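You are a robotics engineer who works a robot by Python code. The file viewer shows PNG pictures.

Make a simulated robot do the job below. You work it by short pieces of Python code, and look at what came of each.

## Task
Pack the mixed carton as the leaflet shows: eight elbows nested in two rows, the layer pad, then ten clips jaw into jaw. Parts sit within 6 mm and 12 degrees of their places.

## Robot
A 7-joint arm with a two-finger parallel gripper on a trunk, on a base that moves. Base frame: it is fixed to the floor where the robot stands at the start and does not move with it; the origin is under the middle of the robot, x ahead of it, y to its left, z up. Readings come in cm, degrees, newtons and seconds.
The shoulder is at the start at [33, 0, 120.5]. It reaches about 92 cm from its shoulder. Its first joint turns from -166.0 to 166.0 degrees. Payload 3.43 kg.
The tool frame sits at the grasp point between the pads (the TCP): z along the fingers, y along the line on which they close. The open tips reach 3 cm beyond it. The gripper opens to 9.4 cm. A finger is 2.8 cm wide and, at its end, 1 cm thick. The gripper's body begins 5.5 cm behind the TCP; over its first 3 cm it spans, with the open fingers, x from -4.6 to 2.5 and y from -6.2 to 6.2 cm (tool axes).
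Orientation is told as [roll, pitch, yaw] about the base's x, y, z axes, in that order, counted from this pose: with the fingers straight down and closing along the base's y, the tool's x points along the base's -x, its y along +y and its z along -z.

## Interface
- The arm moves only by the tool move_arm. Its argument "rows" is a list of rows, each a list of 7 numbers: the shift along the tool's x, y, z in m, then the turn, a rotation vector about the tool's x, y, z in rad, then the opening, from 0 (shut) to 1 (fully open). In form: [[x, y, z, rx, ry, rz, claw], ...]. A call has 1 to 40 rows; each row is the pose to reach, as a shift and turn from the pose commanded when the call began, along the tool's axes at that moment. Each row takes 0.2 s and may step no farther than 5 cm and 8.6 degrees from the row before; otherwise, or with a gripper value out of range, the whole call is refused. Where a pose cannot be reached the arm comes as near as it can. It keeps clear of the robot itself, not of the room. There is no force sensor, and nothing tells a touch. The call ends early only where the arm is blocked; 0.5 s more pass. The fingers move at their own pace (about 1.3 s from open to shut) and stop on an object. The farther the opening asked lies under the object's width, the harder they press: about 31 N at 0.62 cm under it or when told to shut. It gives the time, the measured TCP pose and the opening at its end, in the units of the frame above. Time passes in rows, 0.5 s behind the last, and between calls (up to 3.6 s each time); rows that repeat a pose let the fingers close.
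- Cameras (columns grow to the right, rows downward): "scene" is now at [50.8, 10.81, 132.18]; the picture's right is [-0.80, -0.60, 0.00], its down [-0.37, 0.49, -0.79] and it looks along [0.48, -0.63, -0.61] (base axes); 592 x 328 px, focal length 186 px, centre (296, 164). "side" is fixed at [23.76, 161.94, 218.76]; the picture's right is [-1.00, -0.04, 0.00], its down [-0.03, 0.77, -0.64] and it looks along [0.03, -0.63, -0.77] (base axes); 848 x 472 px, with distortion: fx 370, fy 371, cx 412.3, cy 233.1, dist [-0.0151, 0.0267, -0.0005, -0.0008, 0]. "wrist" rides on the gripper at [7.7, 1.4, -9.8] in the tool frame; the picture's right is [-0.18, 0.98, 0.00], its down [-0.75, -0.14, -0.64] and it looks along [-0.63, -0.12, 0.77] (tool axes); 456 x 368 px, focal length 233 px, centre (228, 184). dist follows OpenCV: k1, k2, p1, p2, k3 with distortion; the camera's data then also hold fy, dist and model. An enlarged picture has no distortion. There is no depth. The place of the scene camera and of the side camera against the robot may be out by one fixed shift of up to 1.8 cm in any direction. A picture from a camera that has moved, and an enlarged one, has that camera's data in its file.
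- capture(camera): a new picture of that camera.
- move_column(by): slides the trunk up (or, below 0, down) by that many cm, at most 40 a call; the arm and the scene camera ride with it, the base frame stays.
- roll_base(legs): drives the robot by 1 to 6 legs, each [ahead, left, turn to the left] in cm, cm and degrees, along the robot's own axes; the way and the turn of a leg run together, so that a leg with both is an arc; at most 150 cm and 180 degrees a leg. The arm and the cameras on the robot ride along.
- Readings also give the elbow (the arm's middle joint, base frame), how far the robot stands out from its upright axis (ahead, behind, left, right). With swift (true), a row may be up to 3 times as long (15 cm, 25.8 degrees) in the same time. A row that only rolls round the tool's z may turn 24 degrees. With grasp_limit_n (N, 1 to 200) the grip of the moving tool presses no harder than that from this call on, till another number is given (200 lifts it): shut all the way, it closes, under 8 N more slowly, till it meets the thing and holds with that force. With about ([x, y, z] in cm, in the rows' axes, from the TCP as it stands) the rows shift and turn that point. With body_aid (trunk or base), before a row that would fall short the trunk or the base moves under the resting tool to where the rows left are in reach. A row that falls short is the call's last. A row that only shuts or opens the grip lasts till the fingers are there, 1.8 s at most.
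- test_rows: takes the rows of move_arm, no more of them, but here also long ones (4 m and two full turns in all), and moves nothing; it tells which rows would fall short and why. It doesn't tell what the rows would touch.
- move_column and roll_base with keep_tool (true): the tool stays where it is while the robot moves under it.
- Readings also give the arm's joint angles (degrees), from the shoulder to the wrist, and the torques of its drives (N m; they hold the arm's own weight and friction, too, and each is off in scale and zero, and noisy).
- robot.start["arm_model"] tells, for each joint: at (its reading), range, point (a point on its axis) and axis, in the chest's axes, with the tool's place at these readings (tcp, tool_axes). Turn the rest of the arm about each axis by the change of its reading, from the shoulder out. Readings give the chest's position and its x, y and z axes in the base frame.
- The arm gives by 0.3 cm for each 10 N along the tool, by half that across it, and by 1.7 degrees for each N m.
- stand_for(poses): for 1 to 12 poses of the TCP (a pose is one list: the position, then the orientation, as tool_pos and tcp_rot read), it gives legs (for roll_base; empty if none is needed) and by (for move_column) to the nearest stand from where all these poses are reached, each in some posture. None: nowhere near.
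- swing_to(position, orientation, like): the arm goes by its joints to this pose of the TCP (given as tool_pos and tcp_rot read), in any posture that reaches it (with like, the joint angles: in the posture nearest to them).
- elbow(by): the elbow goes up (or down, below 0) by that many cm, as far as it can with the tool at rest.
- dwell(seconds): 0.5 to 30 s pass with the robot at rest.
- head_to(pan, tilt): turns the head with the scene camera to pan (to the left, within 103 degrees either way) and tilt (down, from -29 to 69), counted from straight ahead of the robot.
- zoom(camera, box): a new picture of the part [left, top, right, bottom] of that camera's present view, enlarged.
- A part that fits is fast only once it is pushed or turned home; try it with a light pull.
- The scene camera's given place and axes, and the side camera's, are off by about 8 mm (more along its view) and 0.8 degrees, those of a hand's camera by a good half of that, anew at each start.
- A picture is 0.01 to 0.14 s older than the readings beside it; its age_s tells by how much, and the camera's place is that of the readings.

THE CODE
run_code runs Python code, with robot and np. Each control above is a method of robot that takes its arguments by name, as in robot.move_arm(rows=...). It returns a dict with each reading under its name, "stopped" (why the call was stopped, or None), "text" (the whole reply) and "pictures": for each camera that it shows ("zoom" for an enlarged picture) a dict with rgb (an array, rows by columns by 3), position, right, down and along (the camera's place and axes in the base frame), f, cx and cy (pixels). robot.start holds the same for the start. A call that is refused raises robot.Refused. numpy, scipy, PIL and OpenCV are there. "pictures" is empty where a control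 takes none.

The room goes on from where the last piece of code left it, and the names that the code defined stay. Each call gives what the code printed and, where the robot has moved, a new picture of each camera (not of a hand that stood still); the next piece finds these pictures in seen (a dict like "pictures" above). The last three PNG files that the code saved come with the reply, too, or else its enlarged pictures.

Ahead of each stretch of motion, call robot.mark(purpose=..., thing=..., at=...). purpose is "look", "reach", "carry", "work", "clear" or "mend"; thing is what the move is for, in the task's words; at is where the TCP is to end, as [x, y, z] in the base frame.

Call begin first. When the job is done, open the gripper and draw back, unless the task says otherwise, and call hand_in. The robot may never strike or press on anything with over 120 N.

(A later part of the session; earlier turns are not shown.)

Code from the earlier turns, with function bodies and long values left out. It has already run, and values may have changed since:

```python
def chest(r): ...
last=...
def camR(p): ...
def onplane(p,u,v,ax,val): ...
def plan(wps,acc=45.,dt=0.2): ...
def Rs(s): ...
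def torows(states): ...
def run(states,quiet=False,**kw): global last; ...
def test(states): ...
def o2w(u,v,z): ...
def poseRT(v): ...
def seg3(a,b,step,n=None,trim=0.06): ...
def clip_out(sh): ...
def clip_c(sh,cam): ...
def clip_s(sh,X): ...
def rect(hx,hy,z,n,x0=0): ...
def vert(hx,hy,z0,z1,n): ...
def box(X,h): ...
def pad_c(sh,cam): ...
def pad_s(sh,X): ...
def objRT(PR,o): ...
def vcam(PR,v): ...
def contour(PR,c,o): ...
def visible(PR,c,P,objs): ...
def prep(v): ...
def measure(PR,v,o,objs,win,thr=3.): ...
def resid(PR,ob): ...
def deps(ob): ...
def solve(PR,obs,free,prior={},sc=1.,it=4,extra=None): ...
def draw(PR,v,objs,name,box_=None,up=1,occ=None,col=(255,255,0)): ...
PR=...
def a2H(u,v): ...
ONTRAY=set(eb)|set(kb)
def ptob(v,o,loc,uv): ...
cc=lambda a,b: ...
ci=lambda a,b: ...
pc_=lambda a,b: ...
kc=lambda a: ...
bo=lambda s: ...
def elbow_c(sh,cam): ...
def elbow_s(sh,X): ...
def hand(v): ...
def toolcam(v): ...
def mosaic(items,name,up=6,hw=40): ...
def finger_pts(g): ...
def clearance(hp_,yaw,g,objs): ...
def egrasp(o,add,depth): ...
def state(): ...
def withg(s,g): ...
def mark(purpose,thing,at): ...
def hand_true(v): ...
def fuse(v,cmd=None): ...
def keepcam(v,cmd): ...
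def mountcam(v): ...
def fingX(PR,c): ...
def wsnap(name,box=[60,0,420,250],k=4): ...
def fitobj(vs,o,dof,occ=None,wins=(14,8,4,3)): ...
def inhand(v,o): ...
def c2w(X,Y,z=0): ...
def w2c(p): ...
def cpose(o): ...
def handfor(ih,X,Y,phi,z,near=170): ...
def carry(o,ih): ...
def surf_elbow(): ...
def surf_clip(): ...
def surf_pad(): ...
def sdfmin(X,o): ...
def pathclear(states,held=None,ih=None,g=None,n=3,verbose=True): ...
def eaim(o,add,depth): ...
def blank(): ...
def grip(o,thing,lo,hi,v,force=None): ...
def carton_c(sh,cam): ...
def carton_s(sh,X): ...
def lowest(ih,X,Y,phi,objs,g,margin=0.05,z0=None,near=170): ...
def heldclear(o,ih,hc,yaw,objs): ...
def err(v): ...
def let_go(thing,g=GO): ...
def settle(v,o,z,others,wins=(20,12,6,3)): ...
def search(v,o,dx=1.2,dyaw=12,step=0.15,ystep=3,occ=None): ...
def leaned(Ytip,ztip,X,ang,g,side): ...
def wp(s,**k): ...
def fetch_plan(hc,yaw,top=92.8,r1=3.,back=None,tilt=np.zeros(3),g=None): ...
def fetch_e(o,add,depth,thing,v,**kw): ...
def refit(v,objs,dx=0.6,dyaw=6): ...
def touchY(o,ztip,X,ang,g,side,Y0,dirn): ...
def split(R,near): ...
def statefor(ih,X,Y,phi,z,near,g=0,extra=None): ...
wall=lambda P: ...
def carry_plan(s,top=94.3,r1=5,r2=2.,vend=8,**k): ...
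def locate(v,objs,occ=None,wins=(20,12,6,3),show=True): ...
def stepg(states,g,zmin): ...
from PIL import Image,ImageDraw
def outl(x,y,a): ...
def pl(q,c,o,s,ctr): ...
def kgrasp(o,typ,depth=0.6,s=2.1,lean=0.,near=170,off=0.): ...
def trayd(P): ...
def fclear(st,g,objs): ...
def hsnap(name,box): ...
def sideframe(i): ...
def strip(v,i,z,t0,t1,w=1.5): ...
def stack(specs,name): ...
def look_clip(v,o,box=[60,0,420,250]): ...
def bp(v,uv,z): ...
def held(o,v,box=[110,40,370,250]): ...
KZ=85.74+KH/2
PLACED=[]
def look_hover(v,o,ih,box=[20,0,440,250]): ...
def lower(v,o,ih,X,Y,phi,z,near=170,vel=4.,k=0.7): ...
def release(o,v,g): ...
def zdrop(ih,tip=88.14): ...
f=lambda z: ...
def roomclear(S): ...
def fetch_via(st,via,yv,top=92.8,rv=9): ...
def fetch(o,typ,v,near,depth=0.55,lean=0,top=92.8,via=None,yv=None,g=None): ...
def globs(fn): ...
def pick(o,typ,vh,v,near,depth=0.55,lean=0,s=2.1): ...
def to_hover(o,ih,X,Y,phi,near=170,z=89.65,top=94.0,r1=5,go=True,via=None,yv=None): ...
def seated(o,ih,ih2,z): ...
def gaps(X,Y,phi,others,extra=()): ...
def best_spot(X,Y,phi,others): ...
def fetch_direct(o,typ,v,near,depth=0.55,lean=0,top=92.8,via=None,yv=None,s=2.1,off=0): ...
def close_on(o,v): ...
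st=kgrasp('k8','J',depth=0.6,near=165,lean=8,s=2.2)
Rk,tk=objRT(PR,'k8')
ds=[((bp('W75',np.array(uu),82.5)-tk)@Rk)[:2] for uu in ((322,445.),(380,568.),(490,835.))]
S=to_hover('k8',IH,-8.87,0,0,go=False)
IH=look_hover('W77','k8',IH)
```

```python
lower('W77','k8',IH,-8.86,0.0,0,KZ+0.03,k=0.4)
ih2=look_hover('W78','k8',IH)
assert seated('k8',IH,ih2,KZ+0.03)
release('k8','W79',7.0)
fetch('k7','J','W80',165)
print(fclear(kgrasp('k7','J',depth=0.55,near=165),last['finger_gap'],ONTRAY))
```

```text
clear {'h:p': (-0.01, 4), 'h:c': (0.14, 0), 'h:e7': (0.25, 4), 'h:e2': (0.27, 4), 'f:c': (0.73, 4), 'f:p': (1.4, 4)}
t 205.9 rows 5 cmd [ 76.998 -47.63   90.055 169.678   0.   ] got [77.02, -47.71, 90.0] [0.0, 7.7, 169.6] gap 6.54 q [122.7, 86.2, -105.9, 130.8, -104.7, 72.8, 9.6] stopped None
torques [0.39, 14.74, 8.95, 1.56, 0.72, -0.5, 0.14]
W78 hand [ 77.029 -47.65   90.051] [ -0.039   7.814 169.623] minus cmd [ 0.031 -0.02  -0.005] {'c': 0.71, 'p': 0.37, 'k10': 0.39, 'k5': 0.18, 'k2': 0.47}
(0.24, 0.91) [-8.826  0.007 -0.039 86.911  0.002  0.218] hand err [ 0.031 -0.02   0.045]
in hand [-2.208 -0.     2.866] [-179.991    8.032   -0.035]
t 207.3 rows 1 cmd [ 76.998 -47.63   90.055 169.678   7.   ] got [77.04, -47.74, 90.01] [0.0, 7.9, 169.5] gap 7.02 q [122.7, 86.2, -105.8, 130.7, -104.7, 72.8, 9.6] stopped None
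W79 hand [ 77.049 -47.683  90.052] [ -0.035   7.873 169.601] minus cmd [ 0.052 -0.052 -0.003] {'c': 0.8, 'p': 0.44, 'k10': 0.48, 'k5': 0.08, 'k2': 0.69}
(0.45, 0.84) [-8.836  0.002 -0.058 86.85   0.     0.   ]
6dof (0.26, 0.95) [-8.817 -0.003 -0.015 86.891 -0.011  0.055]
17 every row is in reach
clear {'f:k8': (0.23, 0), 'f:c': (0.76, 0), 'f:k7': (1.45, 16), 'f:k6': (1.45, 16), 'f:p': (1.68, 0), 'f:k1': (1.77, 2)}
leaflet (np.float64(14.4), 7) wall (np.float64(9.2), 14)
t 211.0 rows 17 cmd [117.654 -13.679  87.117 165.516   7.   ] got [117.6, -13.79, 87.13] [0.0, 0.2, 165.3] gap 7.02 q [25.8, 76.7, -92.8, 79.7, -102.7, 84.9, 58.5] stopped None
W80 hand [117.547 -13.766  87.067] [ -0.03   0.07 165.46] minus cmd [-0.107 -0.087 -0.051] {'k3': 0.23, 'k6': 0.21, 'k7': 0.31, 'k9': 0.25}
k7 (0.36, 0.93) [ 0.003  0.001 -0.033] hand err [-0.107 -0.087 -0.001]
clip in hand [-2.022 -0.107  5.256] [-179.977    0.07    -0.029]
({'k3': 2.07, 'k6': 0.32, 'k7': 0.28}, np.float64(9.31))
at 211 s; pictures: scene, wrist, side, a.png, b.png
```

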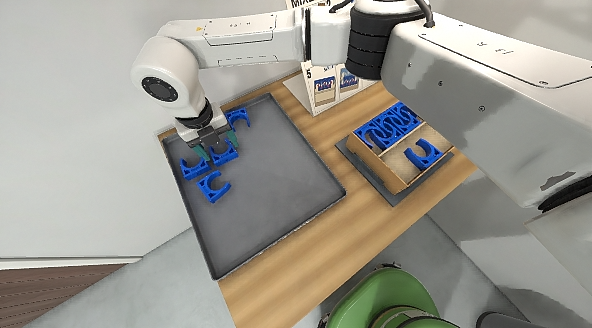

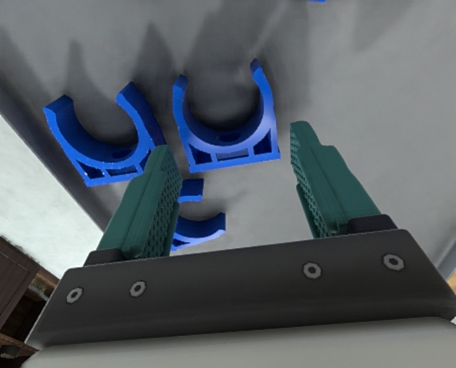

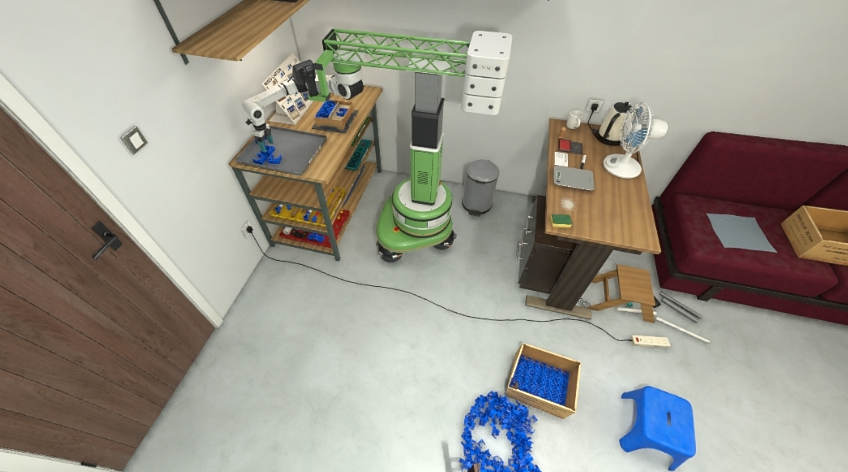

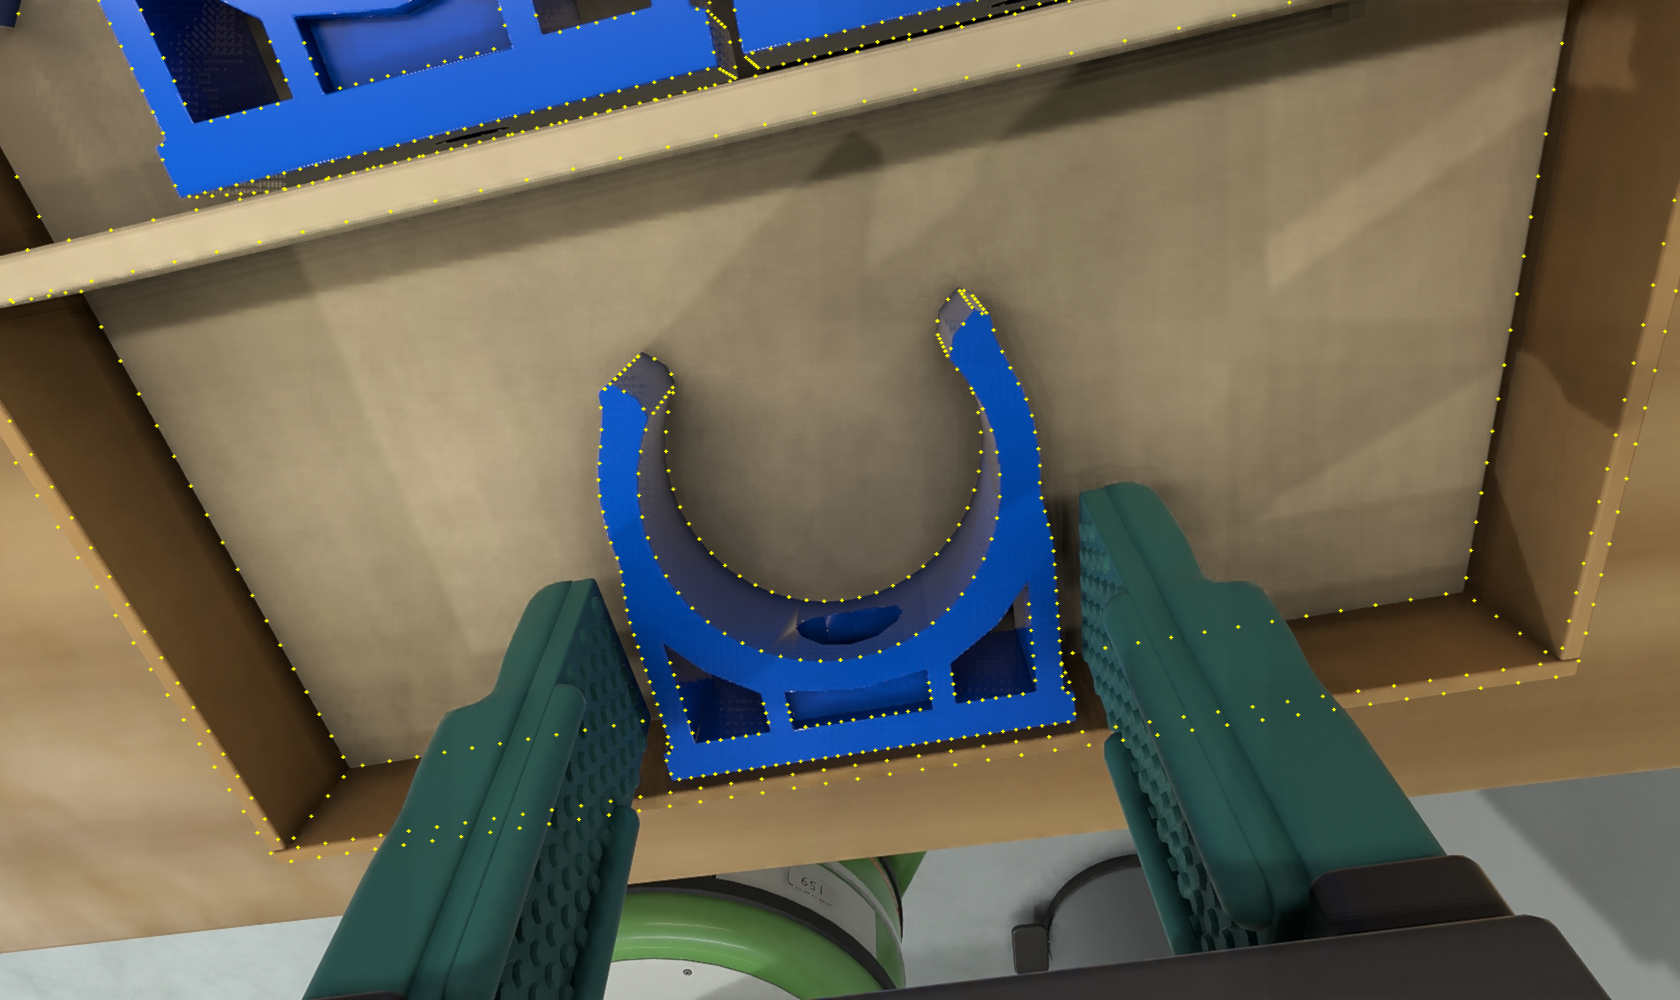

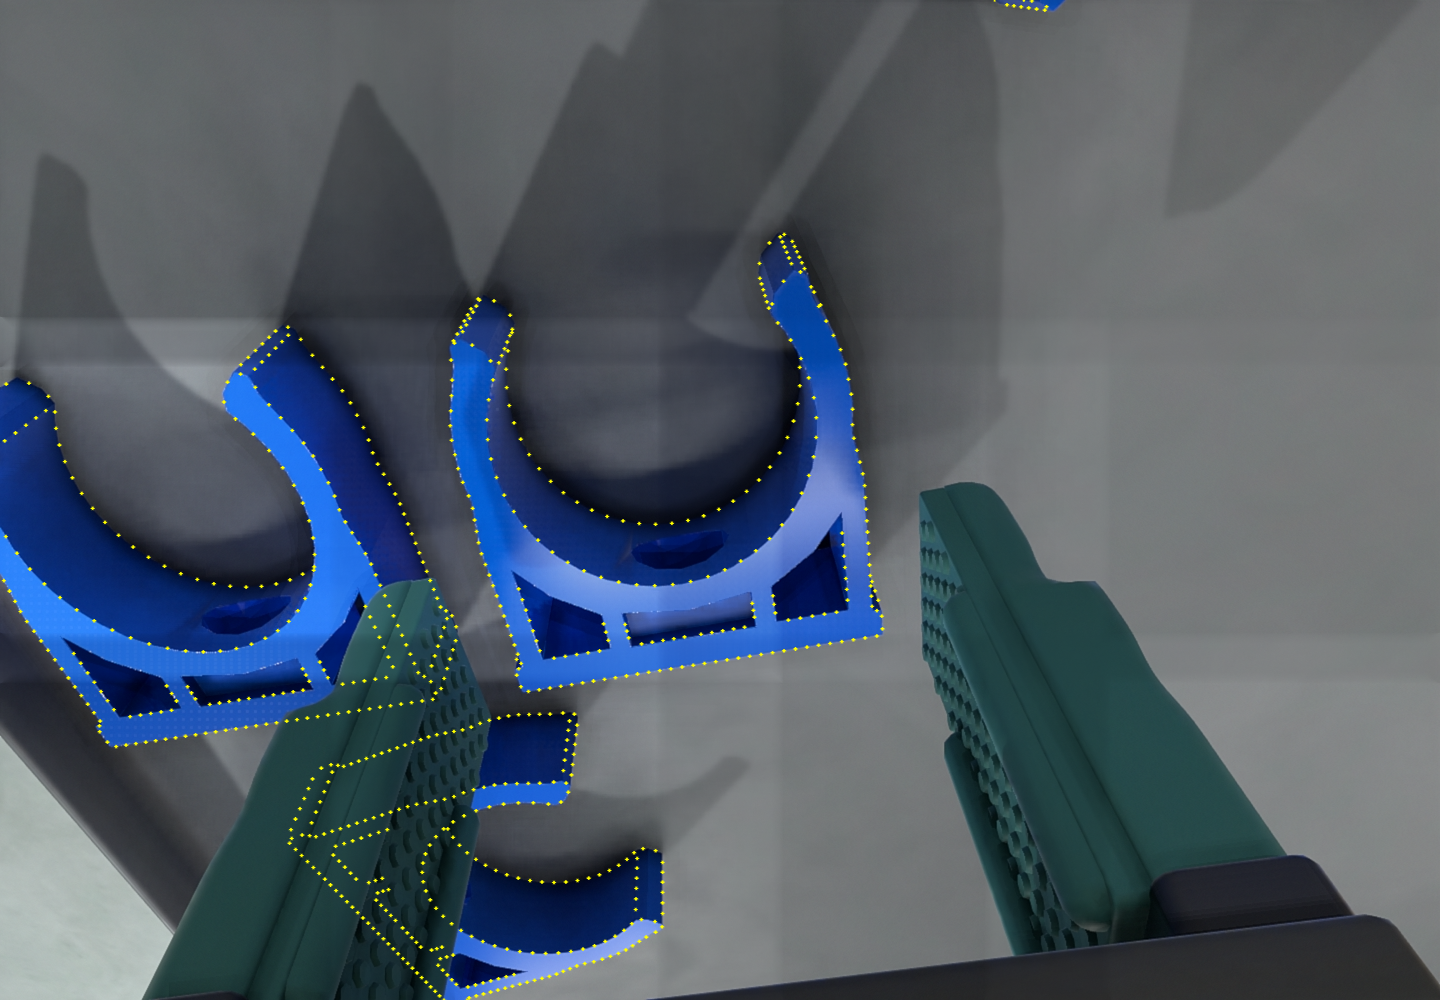

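```python
IH=pick('k7','J','W80','W81',165,depth=0.55)
assert abs(IH[1][2]-3.3)<0.17
to_hover('k7',IH,-8.86,-6.85,0)
IH=look_hover('W82','k7',IH)
```

```text
t 212.1 rows 3 cmd [117.699 -13.645  85.118 165.483   7.   ] got [117.84, -13.72, 85.09] [-0.1, 0.3, 165.3] gap 7.02 q [25.4, 75.3, -93.9, 78.2, -103.9, 83.2, 57.9] stopped None
t 212.8 rows 1 cmd [117.699 -13.645  85.118 165.483   0.   ] got [117.64, -13.58, 85.23] [0.0, 0.2, 165.3] gap 6.52 q [25.3, 75.3, -93.8, 78.3, -103.8, 83.3, 58.0] stopped None
W81 hand [117.644 -13.62   85.139] [ -0.038   0.138 165.414] minus cmd [-0.055  0.025  0.021] {'k3': 0.25, 'k6': 0.32}
(0.34, 0.93)
in hand [-2.132  0.001  3.334] [-179.955   -0.131   -0.044]
clear {'h:c': (0.49, 18), 'f:k6': (0.51, 0), 'h:k8': (0.58, 18), 'h:p': (1.39, 16), 'h:k6': (1.54, 0), 'h:k10': (1.55, 10)}
19 every row is in reach
leaflet (np.float64(12.5), 8) wall (np.float64(9.2), 0)
t 216.9 rows 19 cmd [ 76.104 -54.45   93.029 169.63    0.   ] got [76.07, -54.45, 92.87] [-0.1, -0.2, 169.6] gap 6.52 q [119.7, 86.7, -98.6, 118.2, -96.9, 84.3, -1.2] stopped None
W82 hand [ 76.03  -54.441  92.981] [ -0.118  -0.237 169.642] minus cmd [-0.073  0.01  -0.048] {'c': 0.78, 'p': 0.81, 'k5': 0.22, 'k2': 0.56, 'k8': 0.4}
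(0.29, 0.92) [-8.938 -6.849  0.031 89.656  0.048  0.184] hand err [-0.073  0.01   0.002]
in hand [-2.13   0.001  3.334] [-179.936   -0.053   -0.07 ]
at 217 s; pictures: scene, wrist, side, a.png
```

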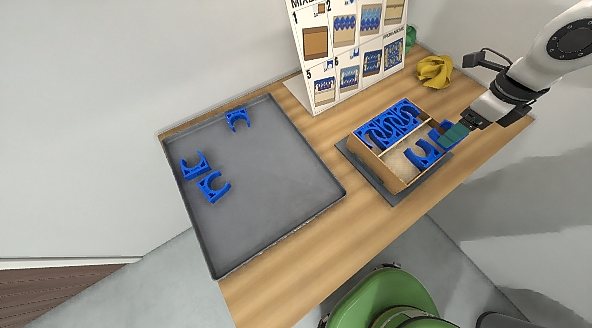

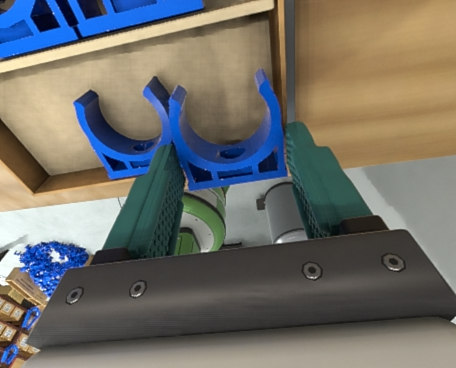

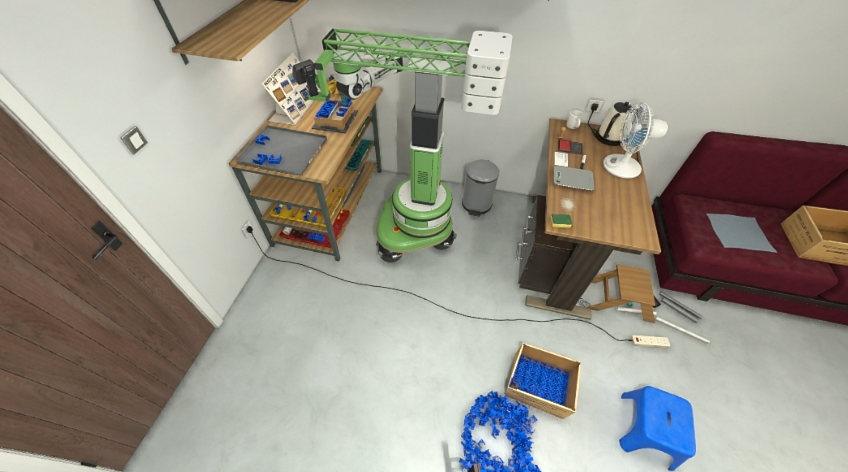

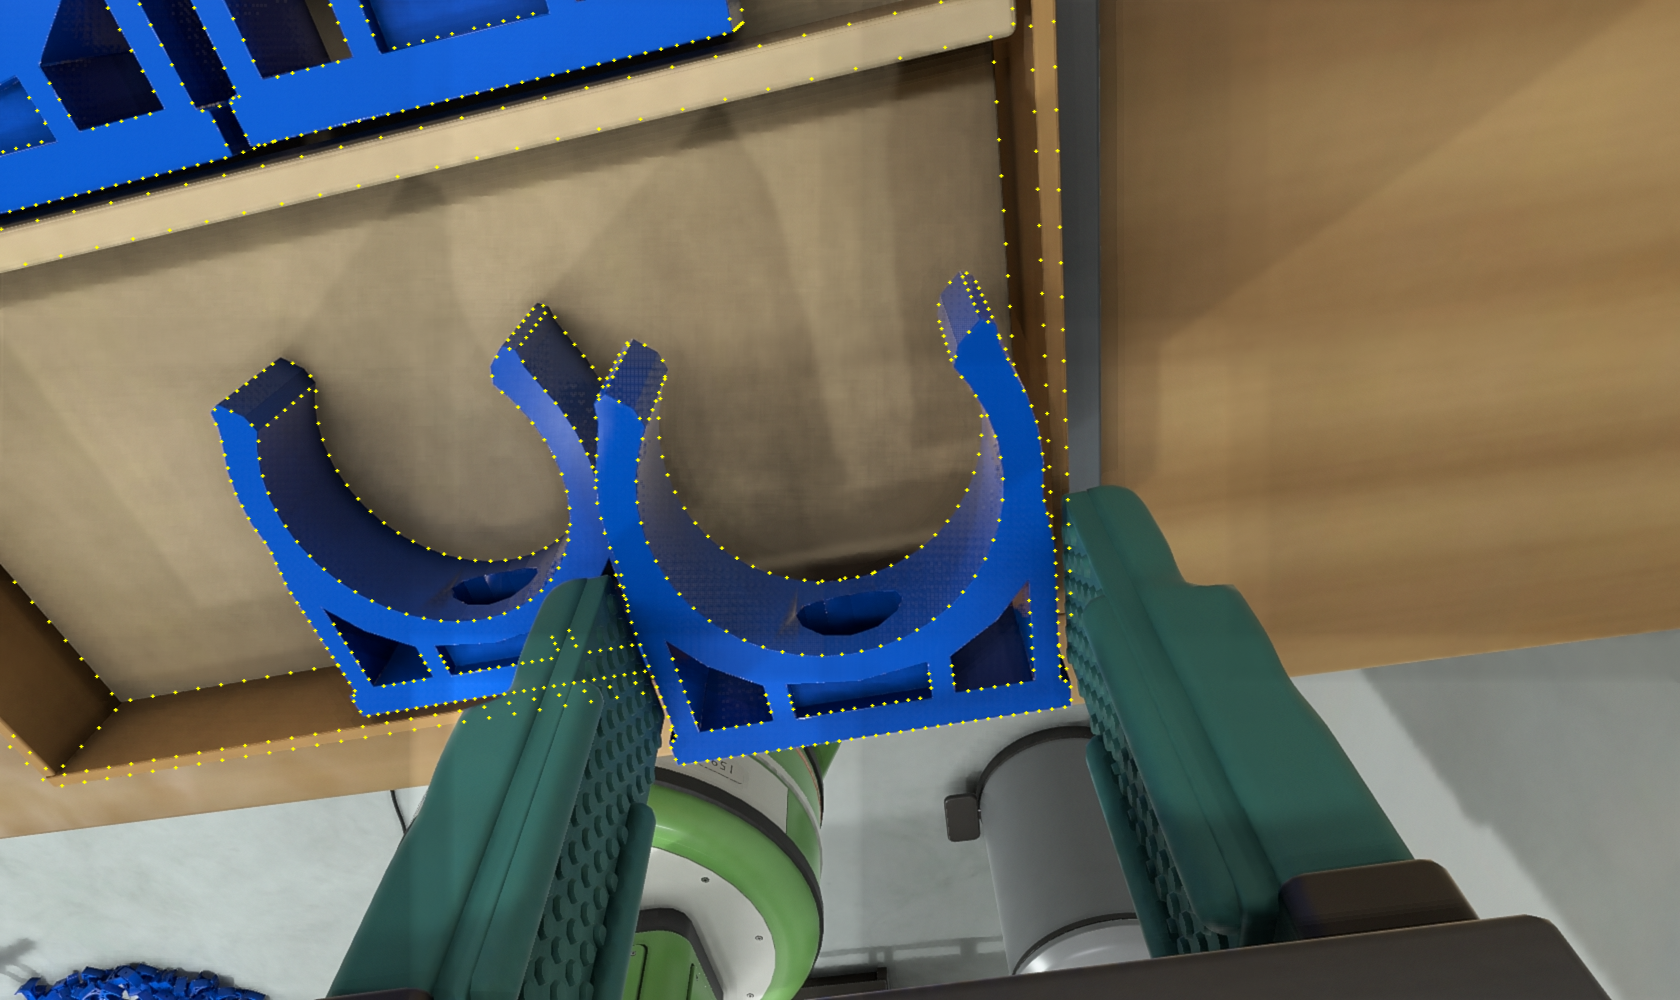

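```python
zd=zdrop(IH,88.16)
lower('W82','k7',IH,-8.85,-6.85,0,zd,k=0.85)
ih2=look_hover('W83','k7',IH)
assert seated('k7',IH,ih2,zd)
release('k7','W84',7.1)
ok=fetch_direct('k6','J','W85',165,depth=0.55);assert ok
IH=close_on('k6','W86');assert abs(IH[1][2]-3.3)<0.17
to_hover('k6',IH,-8.85,6.85,0)
Image.open('a.png').save('c.png')
IH=look_hover('W87','k6',IH)
```

```text
clear {'f:c': (0.1, 3), 'f:k8': (0.2, 3), 'h:c': (0.21, 0), 'h:k8': (0.26, 0), 'h:p': (0.67, 3), 'h:e2': (0.96, 3)}
t 218.1 rows 4 cmd [ 76.169 -54.462  90.907 169.611   0.   ] got [76.21, -54.53, 90.89] [-0.1, -0.2, 169.6] gap 6.52 q [119.3, 85.1, -100.8, 117.3, -99.3, 82.9, -1.3] stopped None
torques [0.5, 16.6, 9.6, 0.97, 0.79, -0.27, 0.07]
W83 hand [ 76.17  -54.49   90.899] [ -0.107  -0.21  169.646] minus cmd [ 0.001 -0.028 -0.008] {'c': 0.58, 'p': 0.45, 'k5': 0.45, 'k2': 0.72, 'k8': 0.43}
(0.29, 0.94) [-8.788 -6.873  0.012 87.576  0.01   0.154] hand err [ 0.001 -0.028  0.042]
in hand [-2.128  0.001  3.331] [-179.959   -0.056   -0.097]
t 218.9 rows 1 cmd [ 76.169 -54.462  90.907 169.611   7.1  ] got [76.22, -54.54, 90.86] [-0.1, -0.2, 169.6] gap 7.13 q [119.3, 85.1, -100.8, 117.3, -99.3, 82.9, -1.3] stopped None
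W84 hand [ 76.181 -54.497  90.874] [ -0.086  -0.214 169.63 ] minus cmd [ 0.012 -0.036 -0.033] {'c': 0.5, 'p': 0.43, 'k5': 0.53, 'k2': 0.65, 'k8': 0.41}
(0.28, 0.96) [-8.792 -6.882  0.002 86.85   0.     0.   ]
6dof (0.17, 0.96) [-8.781 -6.884  0.011 86.87  -0.051  0.051]
21 every row is in reach
clear {'f:k6': (0.31, 19), 'f:c': (0.38, 0), 'f:k7': (0.47, 0), 'f:k8': (0.48, 0), 'f:k4': (1.79, 1), 'f:p': (1.93, 3)}
leaflet (np.float64(13.9), 8) wall (np.float64(8.7), 16)
t 223.5 rows 21 cmd [119.896  -5.843  85.117 164.757   7.1  ] got [119.92, -5.8, 85.08] [0.1, 0.0, 164.6] gap 7.13 q [12.9, 73.6, -89.5, 68.1, -105.4, 84.5, 60.3] stopped None
[0.12, 22.29, 9.23, 2.3, 0.62, -0.29, 0.19]
W85 hand [119.863  -5.811  85.125] [  0.045  -0.039 164.661] minus cmd [-0.034  0.032  0.008] {'k3': 0.24, 'k6': 0.32}
k6 (0.35, 0.95) [ 0.002  0.003 -0.071] hand err [-0.034  0.032  0.058]
clip in hand [-2.056  0.019  3.319] [-179.975   -0.039    0.045]
t 224.2 rows 1 cmd [119.896  -5.843  85.117 164.757   0.   ] got [119.95, -5.8, 85.13] [0.1, 0.0, 164.6] gap 6.54 q [12.9, 73.7, -89.5, 68.0, -105.4, 84.5, 60.3] stopped None
W86 hand [119.881  -5.804  85.15 ] [  0.059  -0.04  164.634] minus cmd [-0.015  0.039  0.032] {'k3': 0.28}
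(0.33, 0.96)
in hand [-2.072  0.002  3.364] [-179.909   -0.19    -0.069]
clear {'h:c': (0.49, 17), 'h:k8': (0.58, 17), 'h:p': (1.38, 15), 'h:k10': (1.53, 13), 'h:k2': (1.53, 15), 'h:k3': (1.7, 0)}
18 every row is in reach
leaflet (np.float64(18.1), 9) wall (np.float64(8.7), 0)
t 228.1 rows 18 cmd [ 78.513 -40.966  93.057 169.585   0.   ] got [78.43, -40.9, 92.9] [0.0, -0.2, 169.6] gap 6.52 q [112.0, 84.6, -100.3, 138.7, -101.3, 87.5, 27.1] stopped None
W87 hand [ 78.453 -40.937  92.991] [ -0.023  -0.221 169.619] minus cmd [-0.06   0.029 -0.066] {'c': 0.46, 'p': 0.31, 'k2': 0.18, 'k8': 0.32, 'k7': 0.33}
(0.34, 0.93) [-8.913  6.866  0.035 89.633  0.142  0.094] hand err [-0.06   0.029 -0.016]
in hand [-2.069  0.001  3.366] [-179.909   -0.127    0.119]
at 228 s; pictures: scene, wrist, side, b.png, c.png, a.png
```

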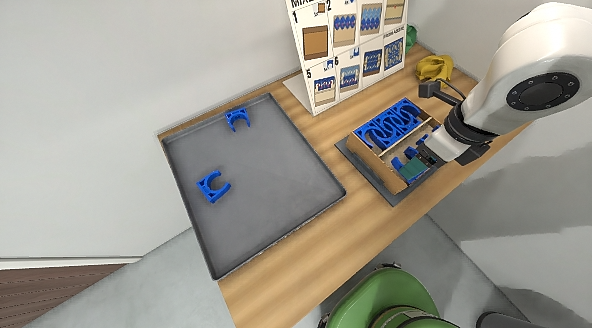

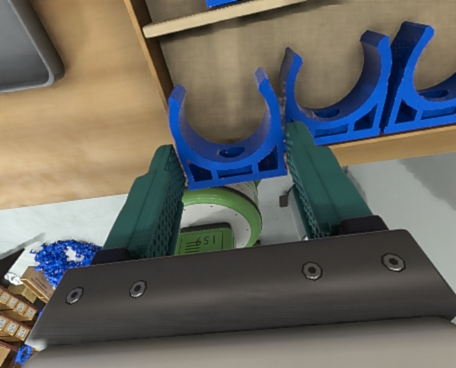

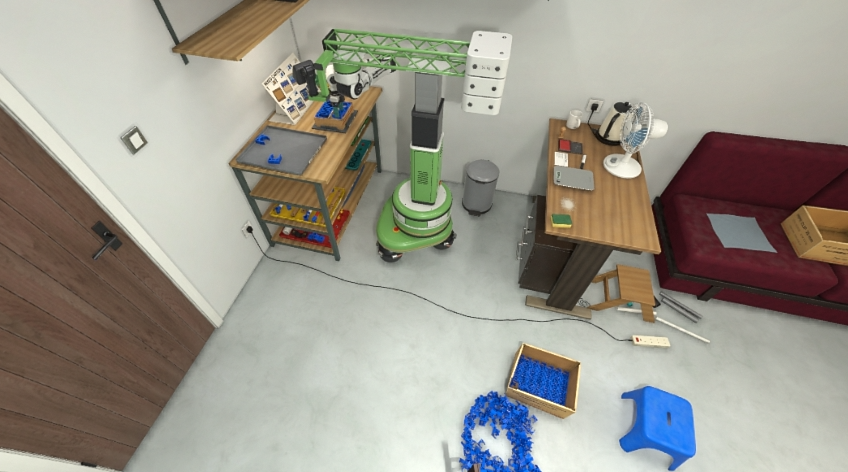

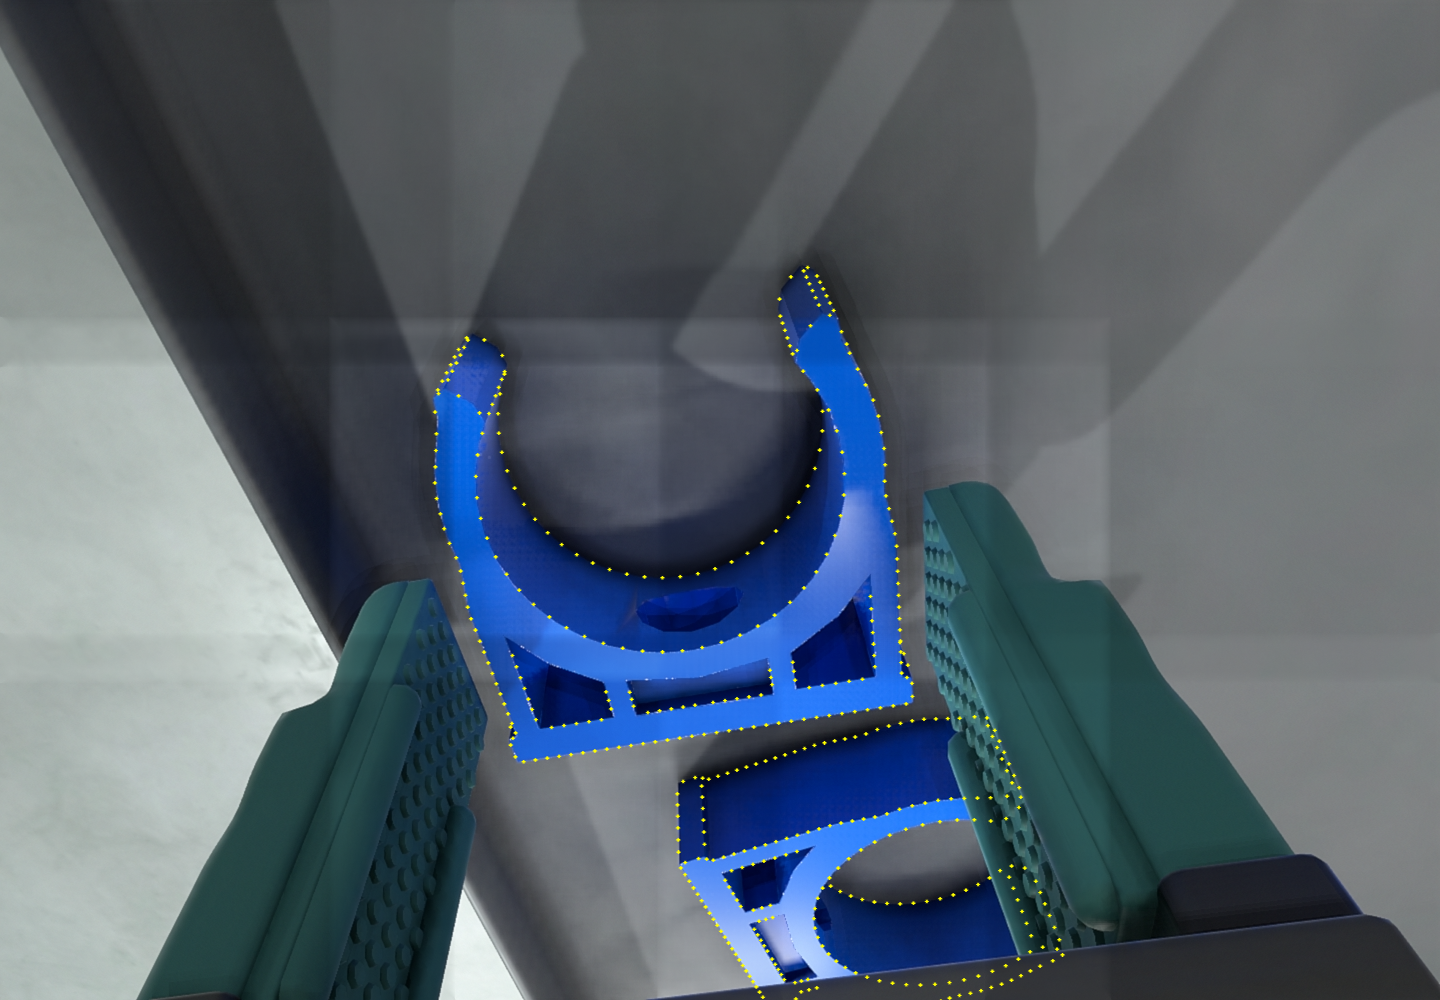

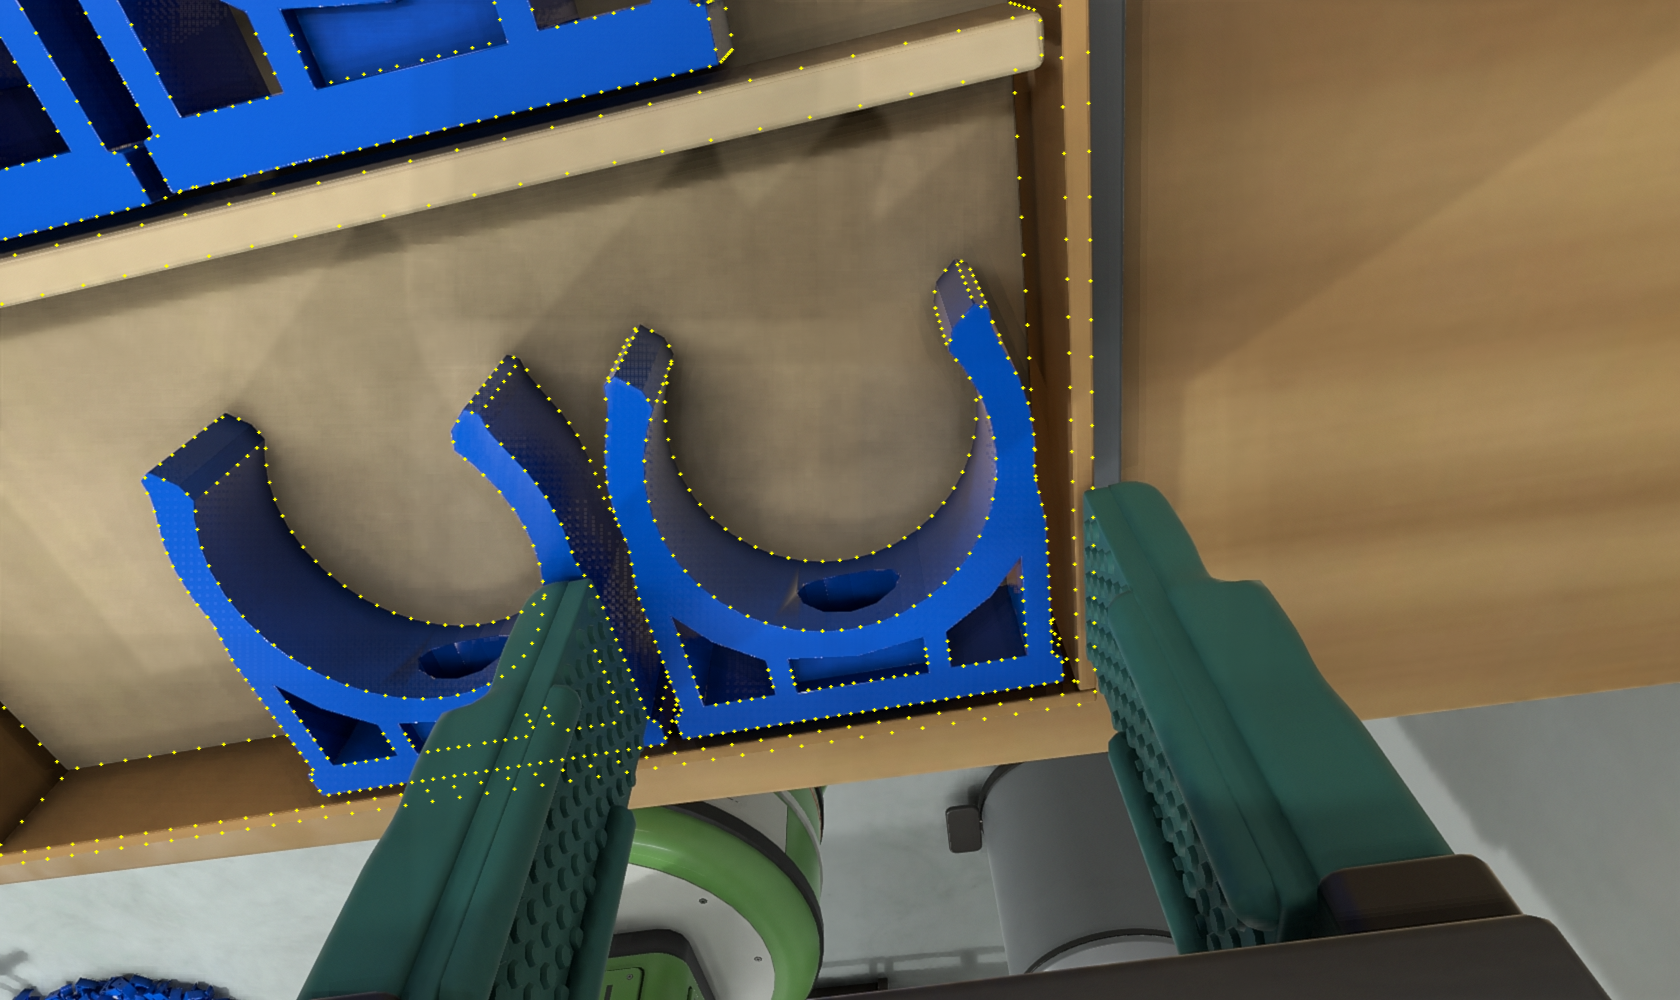

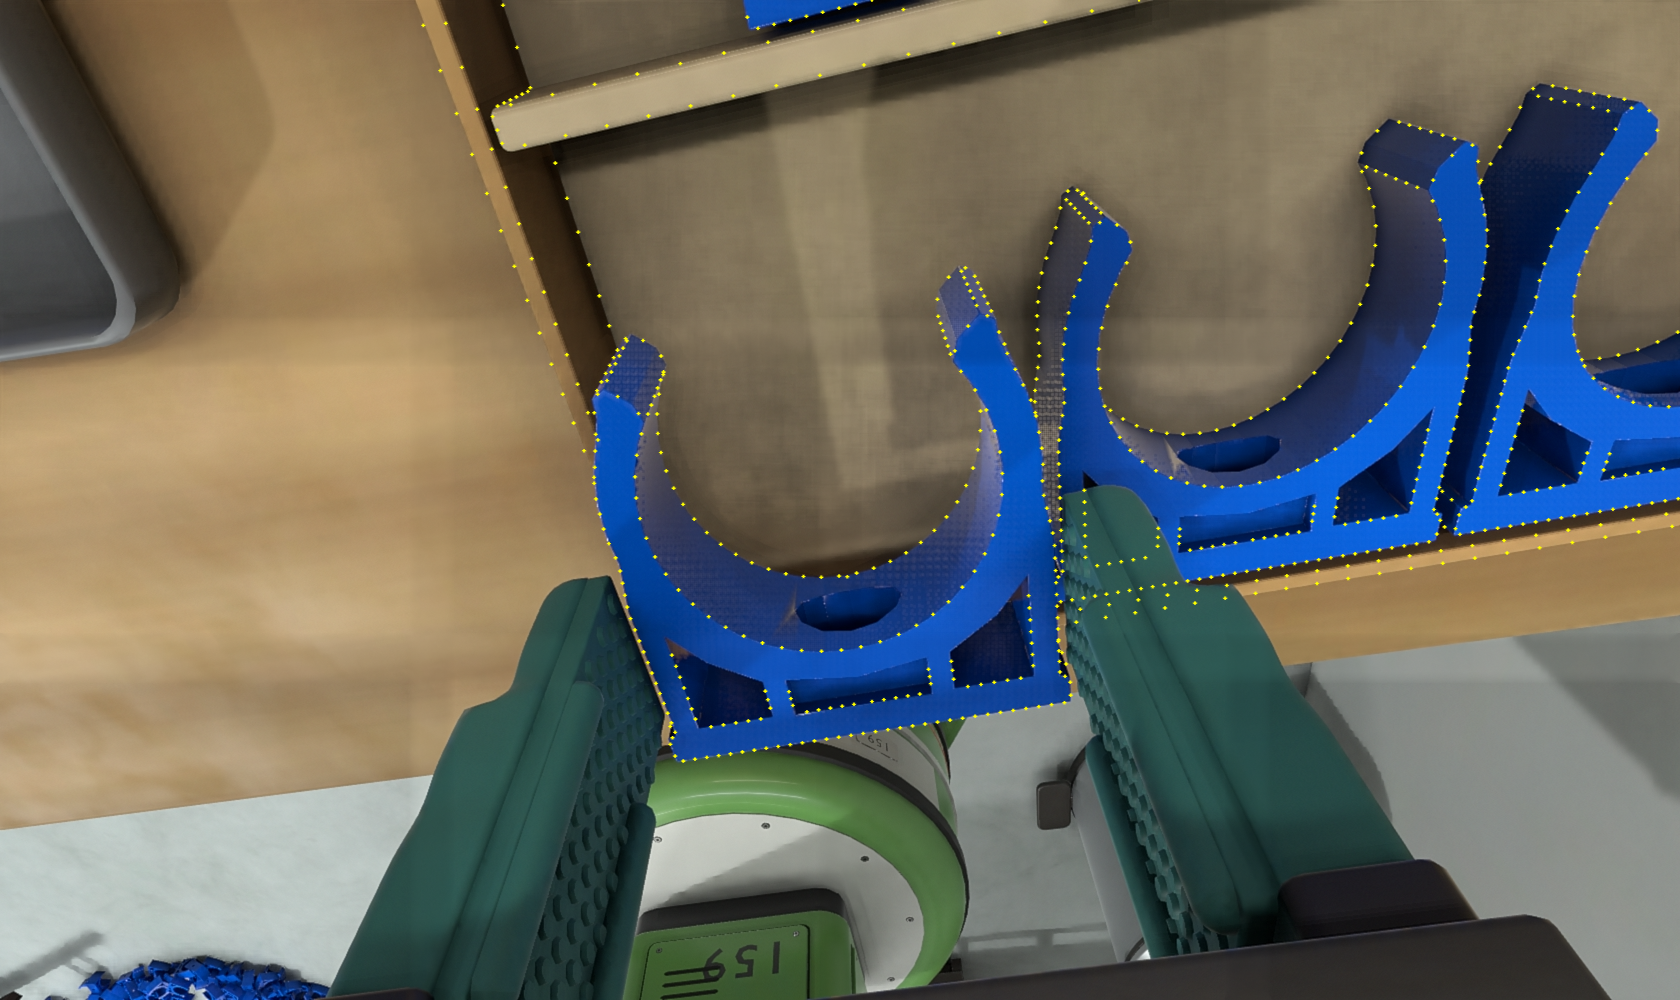

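```python
zd=zdrop(IH,88.16)
lower('W87','k6',IH,-8.85,6.85,0,zd,k=0.25)
ih2=look_hover('W88','k6',IH)
assert seated('k6',IH,ih2,zd)
release('k6','W89',7.1)
NEAR=['k8','k7','k6']
for Y in (3.43,-3.43): best_spot(-0.42,Y,180,NEAR)
st=kgrasp('k9','B',depth=0.95,near=160,lean=14,s=2.05)
S=fetch_plan(st[:3],st[3],tilt=st[5:8],r1=1.5);test(S);pathclear(S);roomclear(S);print(st,fclear(st,7.1,ONTRAY))
```

```text
clear {'f:c': (0.1, 3), 'h:c': (0.16, 0), 'f:k8': (0.21, 3), 'h:k8': (0.26, 1), 'h:p': (0.65, 3), 'h:e7': (0.93, 3)}
t 229.2 rows 4 cmd [ 78.523 -40.963  90.912 169.583   0.   ] got [78.5, -40.82, 90.92] [0.0, -0.2, 169.6] gap 6.52 q [112.0, 83.0, -103.6, 137.8, -104.7, 86.4, 26.7] stopped None
torques [0.7, 14.11, 8.07, 2.1, 0.72, -0.29, 0.11]
W88 hand [ 78.487 -40.946  90.897] [  0.007  -0.195 169.612] minus cmd [-0.036  0.017 -0.015] {'c': 0.68, 'p': 0.35, 'k2': 0.16, 'k8': 0.37, 'k7': 0.3}
(0.29, 0.94) [-8.872  6.862  0.009 87.539  0.044 -0.032] hand err [-0.036  0.017  0.035]
in hand [-2.065 -0.     3.365] [-179.927   -0.228    0.051]
t 230.0 rows 1 cmd [ 78.523 -40.963  90.912 169.583   7.1  ] got [78.51, -40.82, 90.9] [0.0, -0.2, 169.6] gap 7.12 q [112.0, 83.0, -103.6, 137.7, -104.8, 86.4, 26.7] stopped None
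W89 hand [ 78.501 -40.95   90.878] [  0.008  -0.185 169.607] minus cmd [-0.022  0.012 -0.034] {'c': 0.88, 'p': 0.34, 'k2': 0.11, 'k8': 0.45, 'k7': 0.33}
(0.46, 0.86) [-8.891  6.861  0.023 86.85   0.     0.   ]
6dof (0.16, 0.95) [-8.865  6.858  0.024 86.894 -0.001  0.081]
[ 0.203 -0.46   3.39 ] {'k8': 0.21, 'k7': 1.85, 'k6': 0.22, 'rib': np.float64(0.2)}
[ 0.181 -0.44  -3.49 ] {'k8': 0.18, 'k7': 0.18, 'k6': 1.86, 'rib': np.float64(0.19)}
17 every row is in reach
clear {'f:k9': (0.31, 16), 'f:c': (0.38, 0), 'f:k6': (0.47, 0), 'f:k8': (0.49, 0), 'f:k7': (1.7, 0), 'f:k10': (1.89, 1)}
leaflet (np.float64(9.4), 8) wall (np.float64(2.3), 13)
[124.731 -24.233  84.637 158.161   0.     -5.208 -12.995  -0.   ] ({'k9': 0.31}, np.float64(2.13))
at 230 s; pictures: scene, wrist, side, a.png
```

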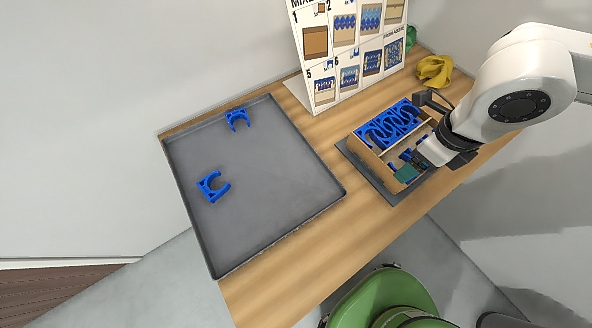

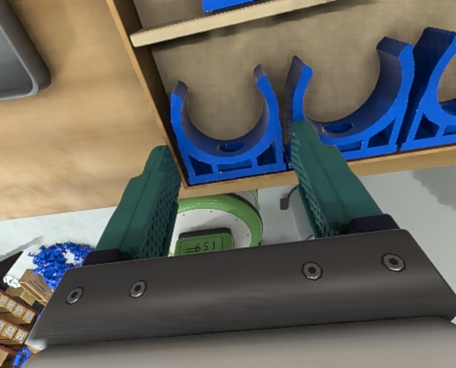

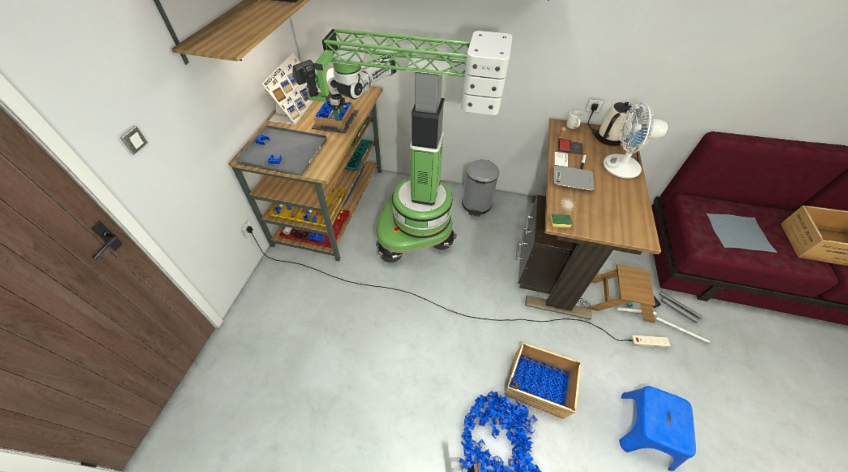

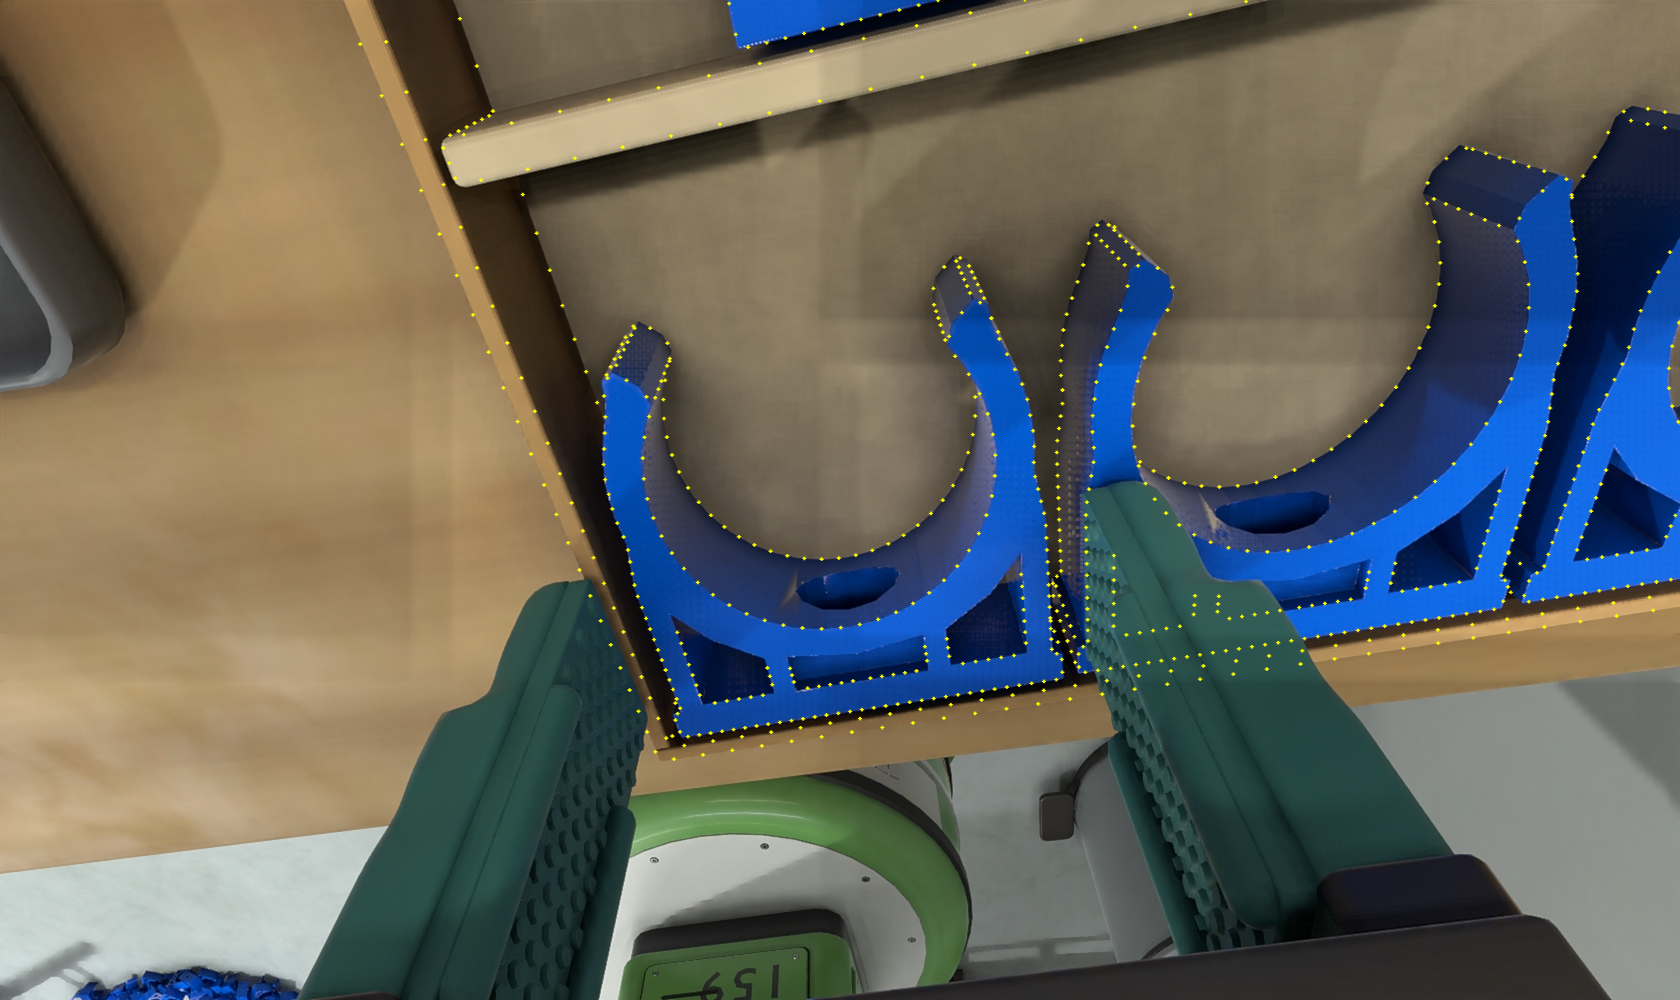

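```python
ok=fetch_direct('k9','B','W90',160,depth=0.95,lean=14,s=2.05);assert ok
IH=close_on('k9','W91')
print(gaps(-0.44,-3.46,180,NEAR))
to_hover('k9',IH,-0.44,-3.46,180)
IH=look_hover('W92','k9',IH)
c_=cpose('k9');print(gaps(c_[0],c_[1],c_[2],NEAR))
```

```text
18 every row is in reach
clear {'f:k9': (0.31, 17), 'f:c': (0.37, 0), 'f:k6': (0.46, 0), 'f:k8': (0.48, 0), 'f:k7': (1.7, 0), 'f:k10': (1.91, 1)}
leaflet (np.float64(9.3), 8) wall (np.float64(2.3), 13)
t 234.0 rows 18 cmd [124.731 -24.233  84.637 158.161   7.1  ] got [124.67, -24.24, 84.7] [0.0, 13.6, 158.2] gap 7.12 q [31.9, 72.9, -88.9, 72.6, -117.7, 77.6, 53.7] stopped None
[0.88, 22.21, 9.96, 3.11, 0.45, -0.46, 0.22]
W90 hand [124.765 -24.231  84.622] [ -0.03   13.77  158.206] minus cmd [ 0.034  0.001 -0.016] {'k9': 0.29}
k9 (0.29, 0.95) [-0.002 -0.003 -0.046] hand err [0.034 0.001 0.034]
clip in hand [1.925 0.021 3.369] [ -0.101 -13.77    0.053]
t 235.0 rows 1 cmd [124.731 -24.233  84.637 158.161   0.   ] got [124.7, -24.27, 84.71] [0.1, 14.1, 158.3] gap 6.52 q [31.9, 73.0, -88.9, 72.7, -117.9, 77.6, 53.9] stopped None
(0.28, 0.92)
in hand [ 1.883 -0.004  3.453] [  0.019 -13.888  -0.039]
{'k8': 0.19697715603592209, 'k7': 0.17, 'k6': 1.86, 'rib': np.float64(0.19470201441248025)}
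clear {'h:p': (0.42, 17), 'h:k8': (0.58, 17), 'h:k7': (0.58, 17), 'h:k5': (0.85, 17), 'h:k2': (0.88, 17), 'f:k8': (1.63, 17)}
18 every row is in reach
leaflet (np.float64(6.9), 7) wall (np.float64(2.3), 0)
t 239.1 rows 18 cmd [ 80.277 -51.763  92.6   169.661   0.   ] got [80.33, -51.8, 92.47] [0.3, 13.8, 169.5] gap 6.51 q [122.2, 81.4, -97.3, 124.9, -102.3, 75.1, 3.2] stopped None
W92 hand [ 80.361 -51.853  92.491] [  0.23   13.878 169.612] minus cmd [ 0.084 -0.09  -0.109] {'c': 0.69, 'p': 0.73, 'k1': 0.49, 'k4': 0.52, 'k10': 0.33, 'k5': 0.33, 'k2': 0.33, 'k8': 0.25, 'k7': 0.31, 'k6': 0.4}
(0.2, 0.95) [ -0.337  -3.546 179.93   89.598   0.086  -0.019] hand err [ 0.084 -0.09  -0.059]
in hand [ 1.889 -0.006  3.447] [  0.05  -13.897  -0.149]
{'k8': 0.24413111231467405, 'k7': 0.295296461204668, 'k6': 1.86, 'rib': np.float64(0.08811184973540626)}
at 239 s; pictures: scene, wrist, side, b.png, a.png
```

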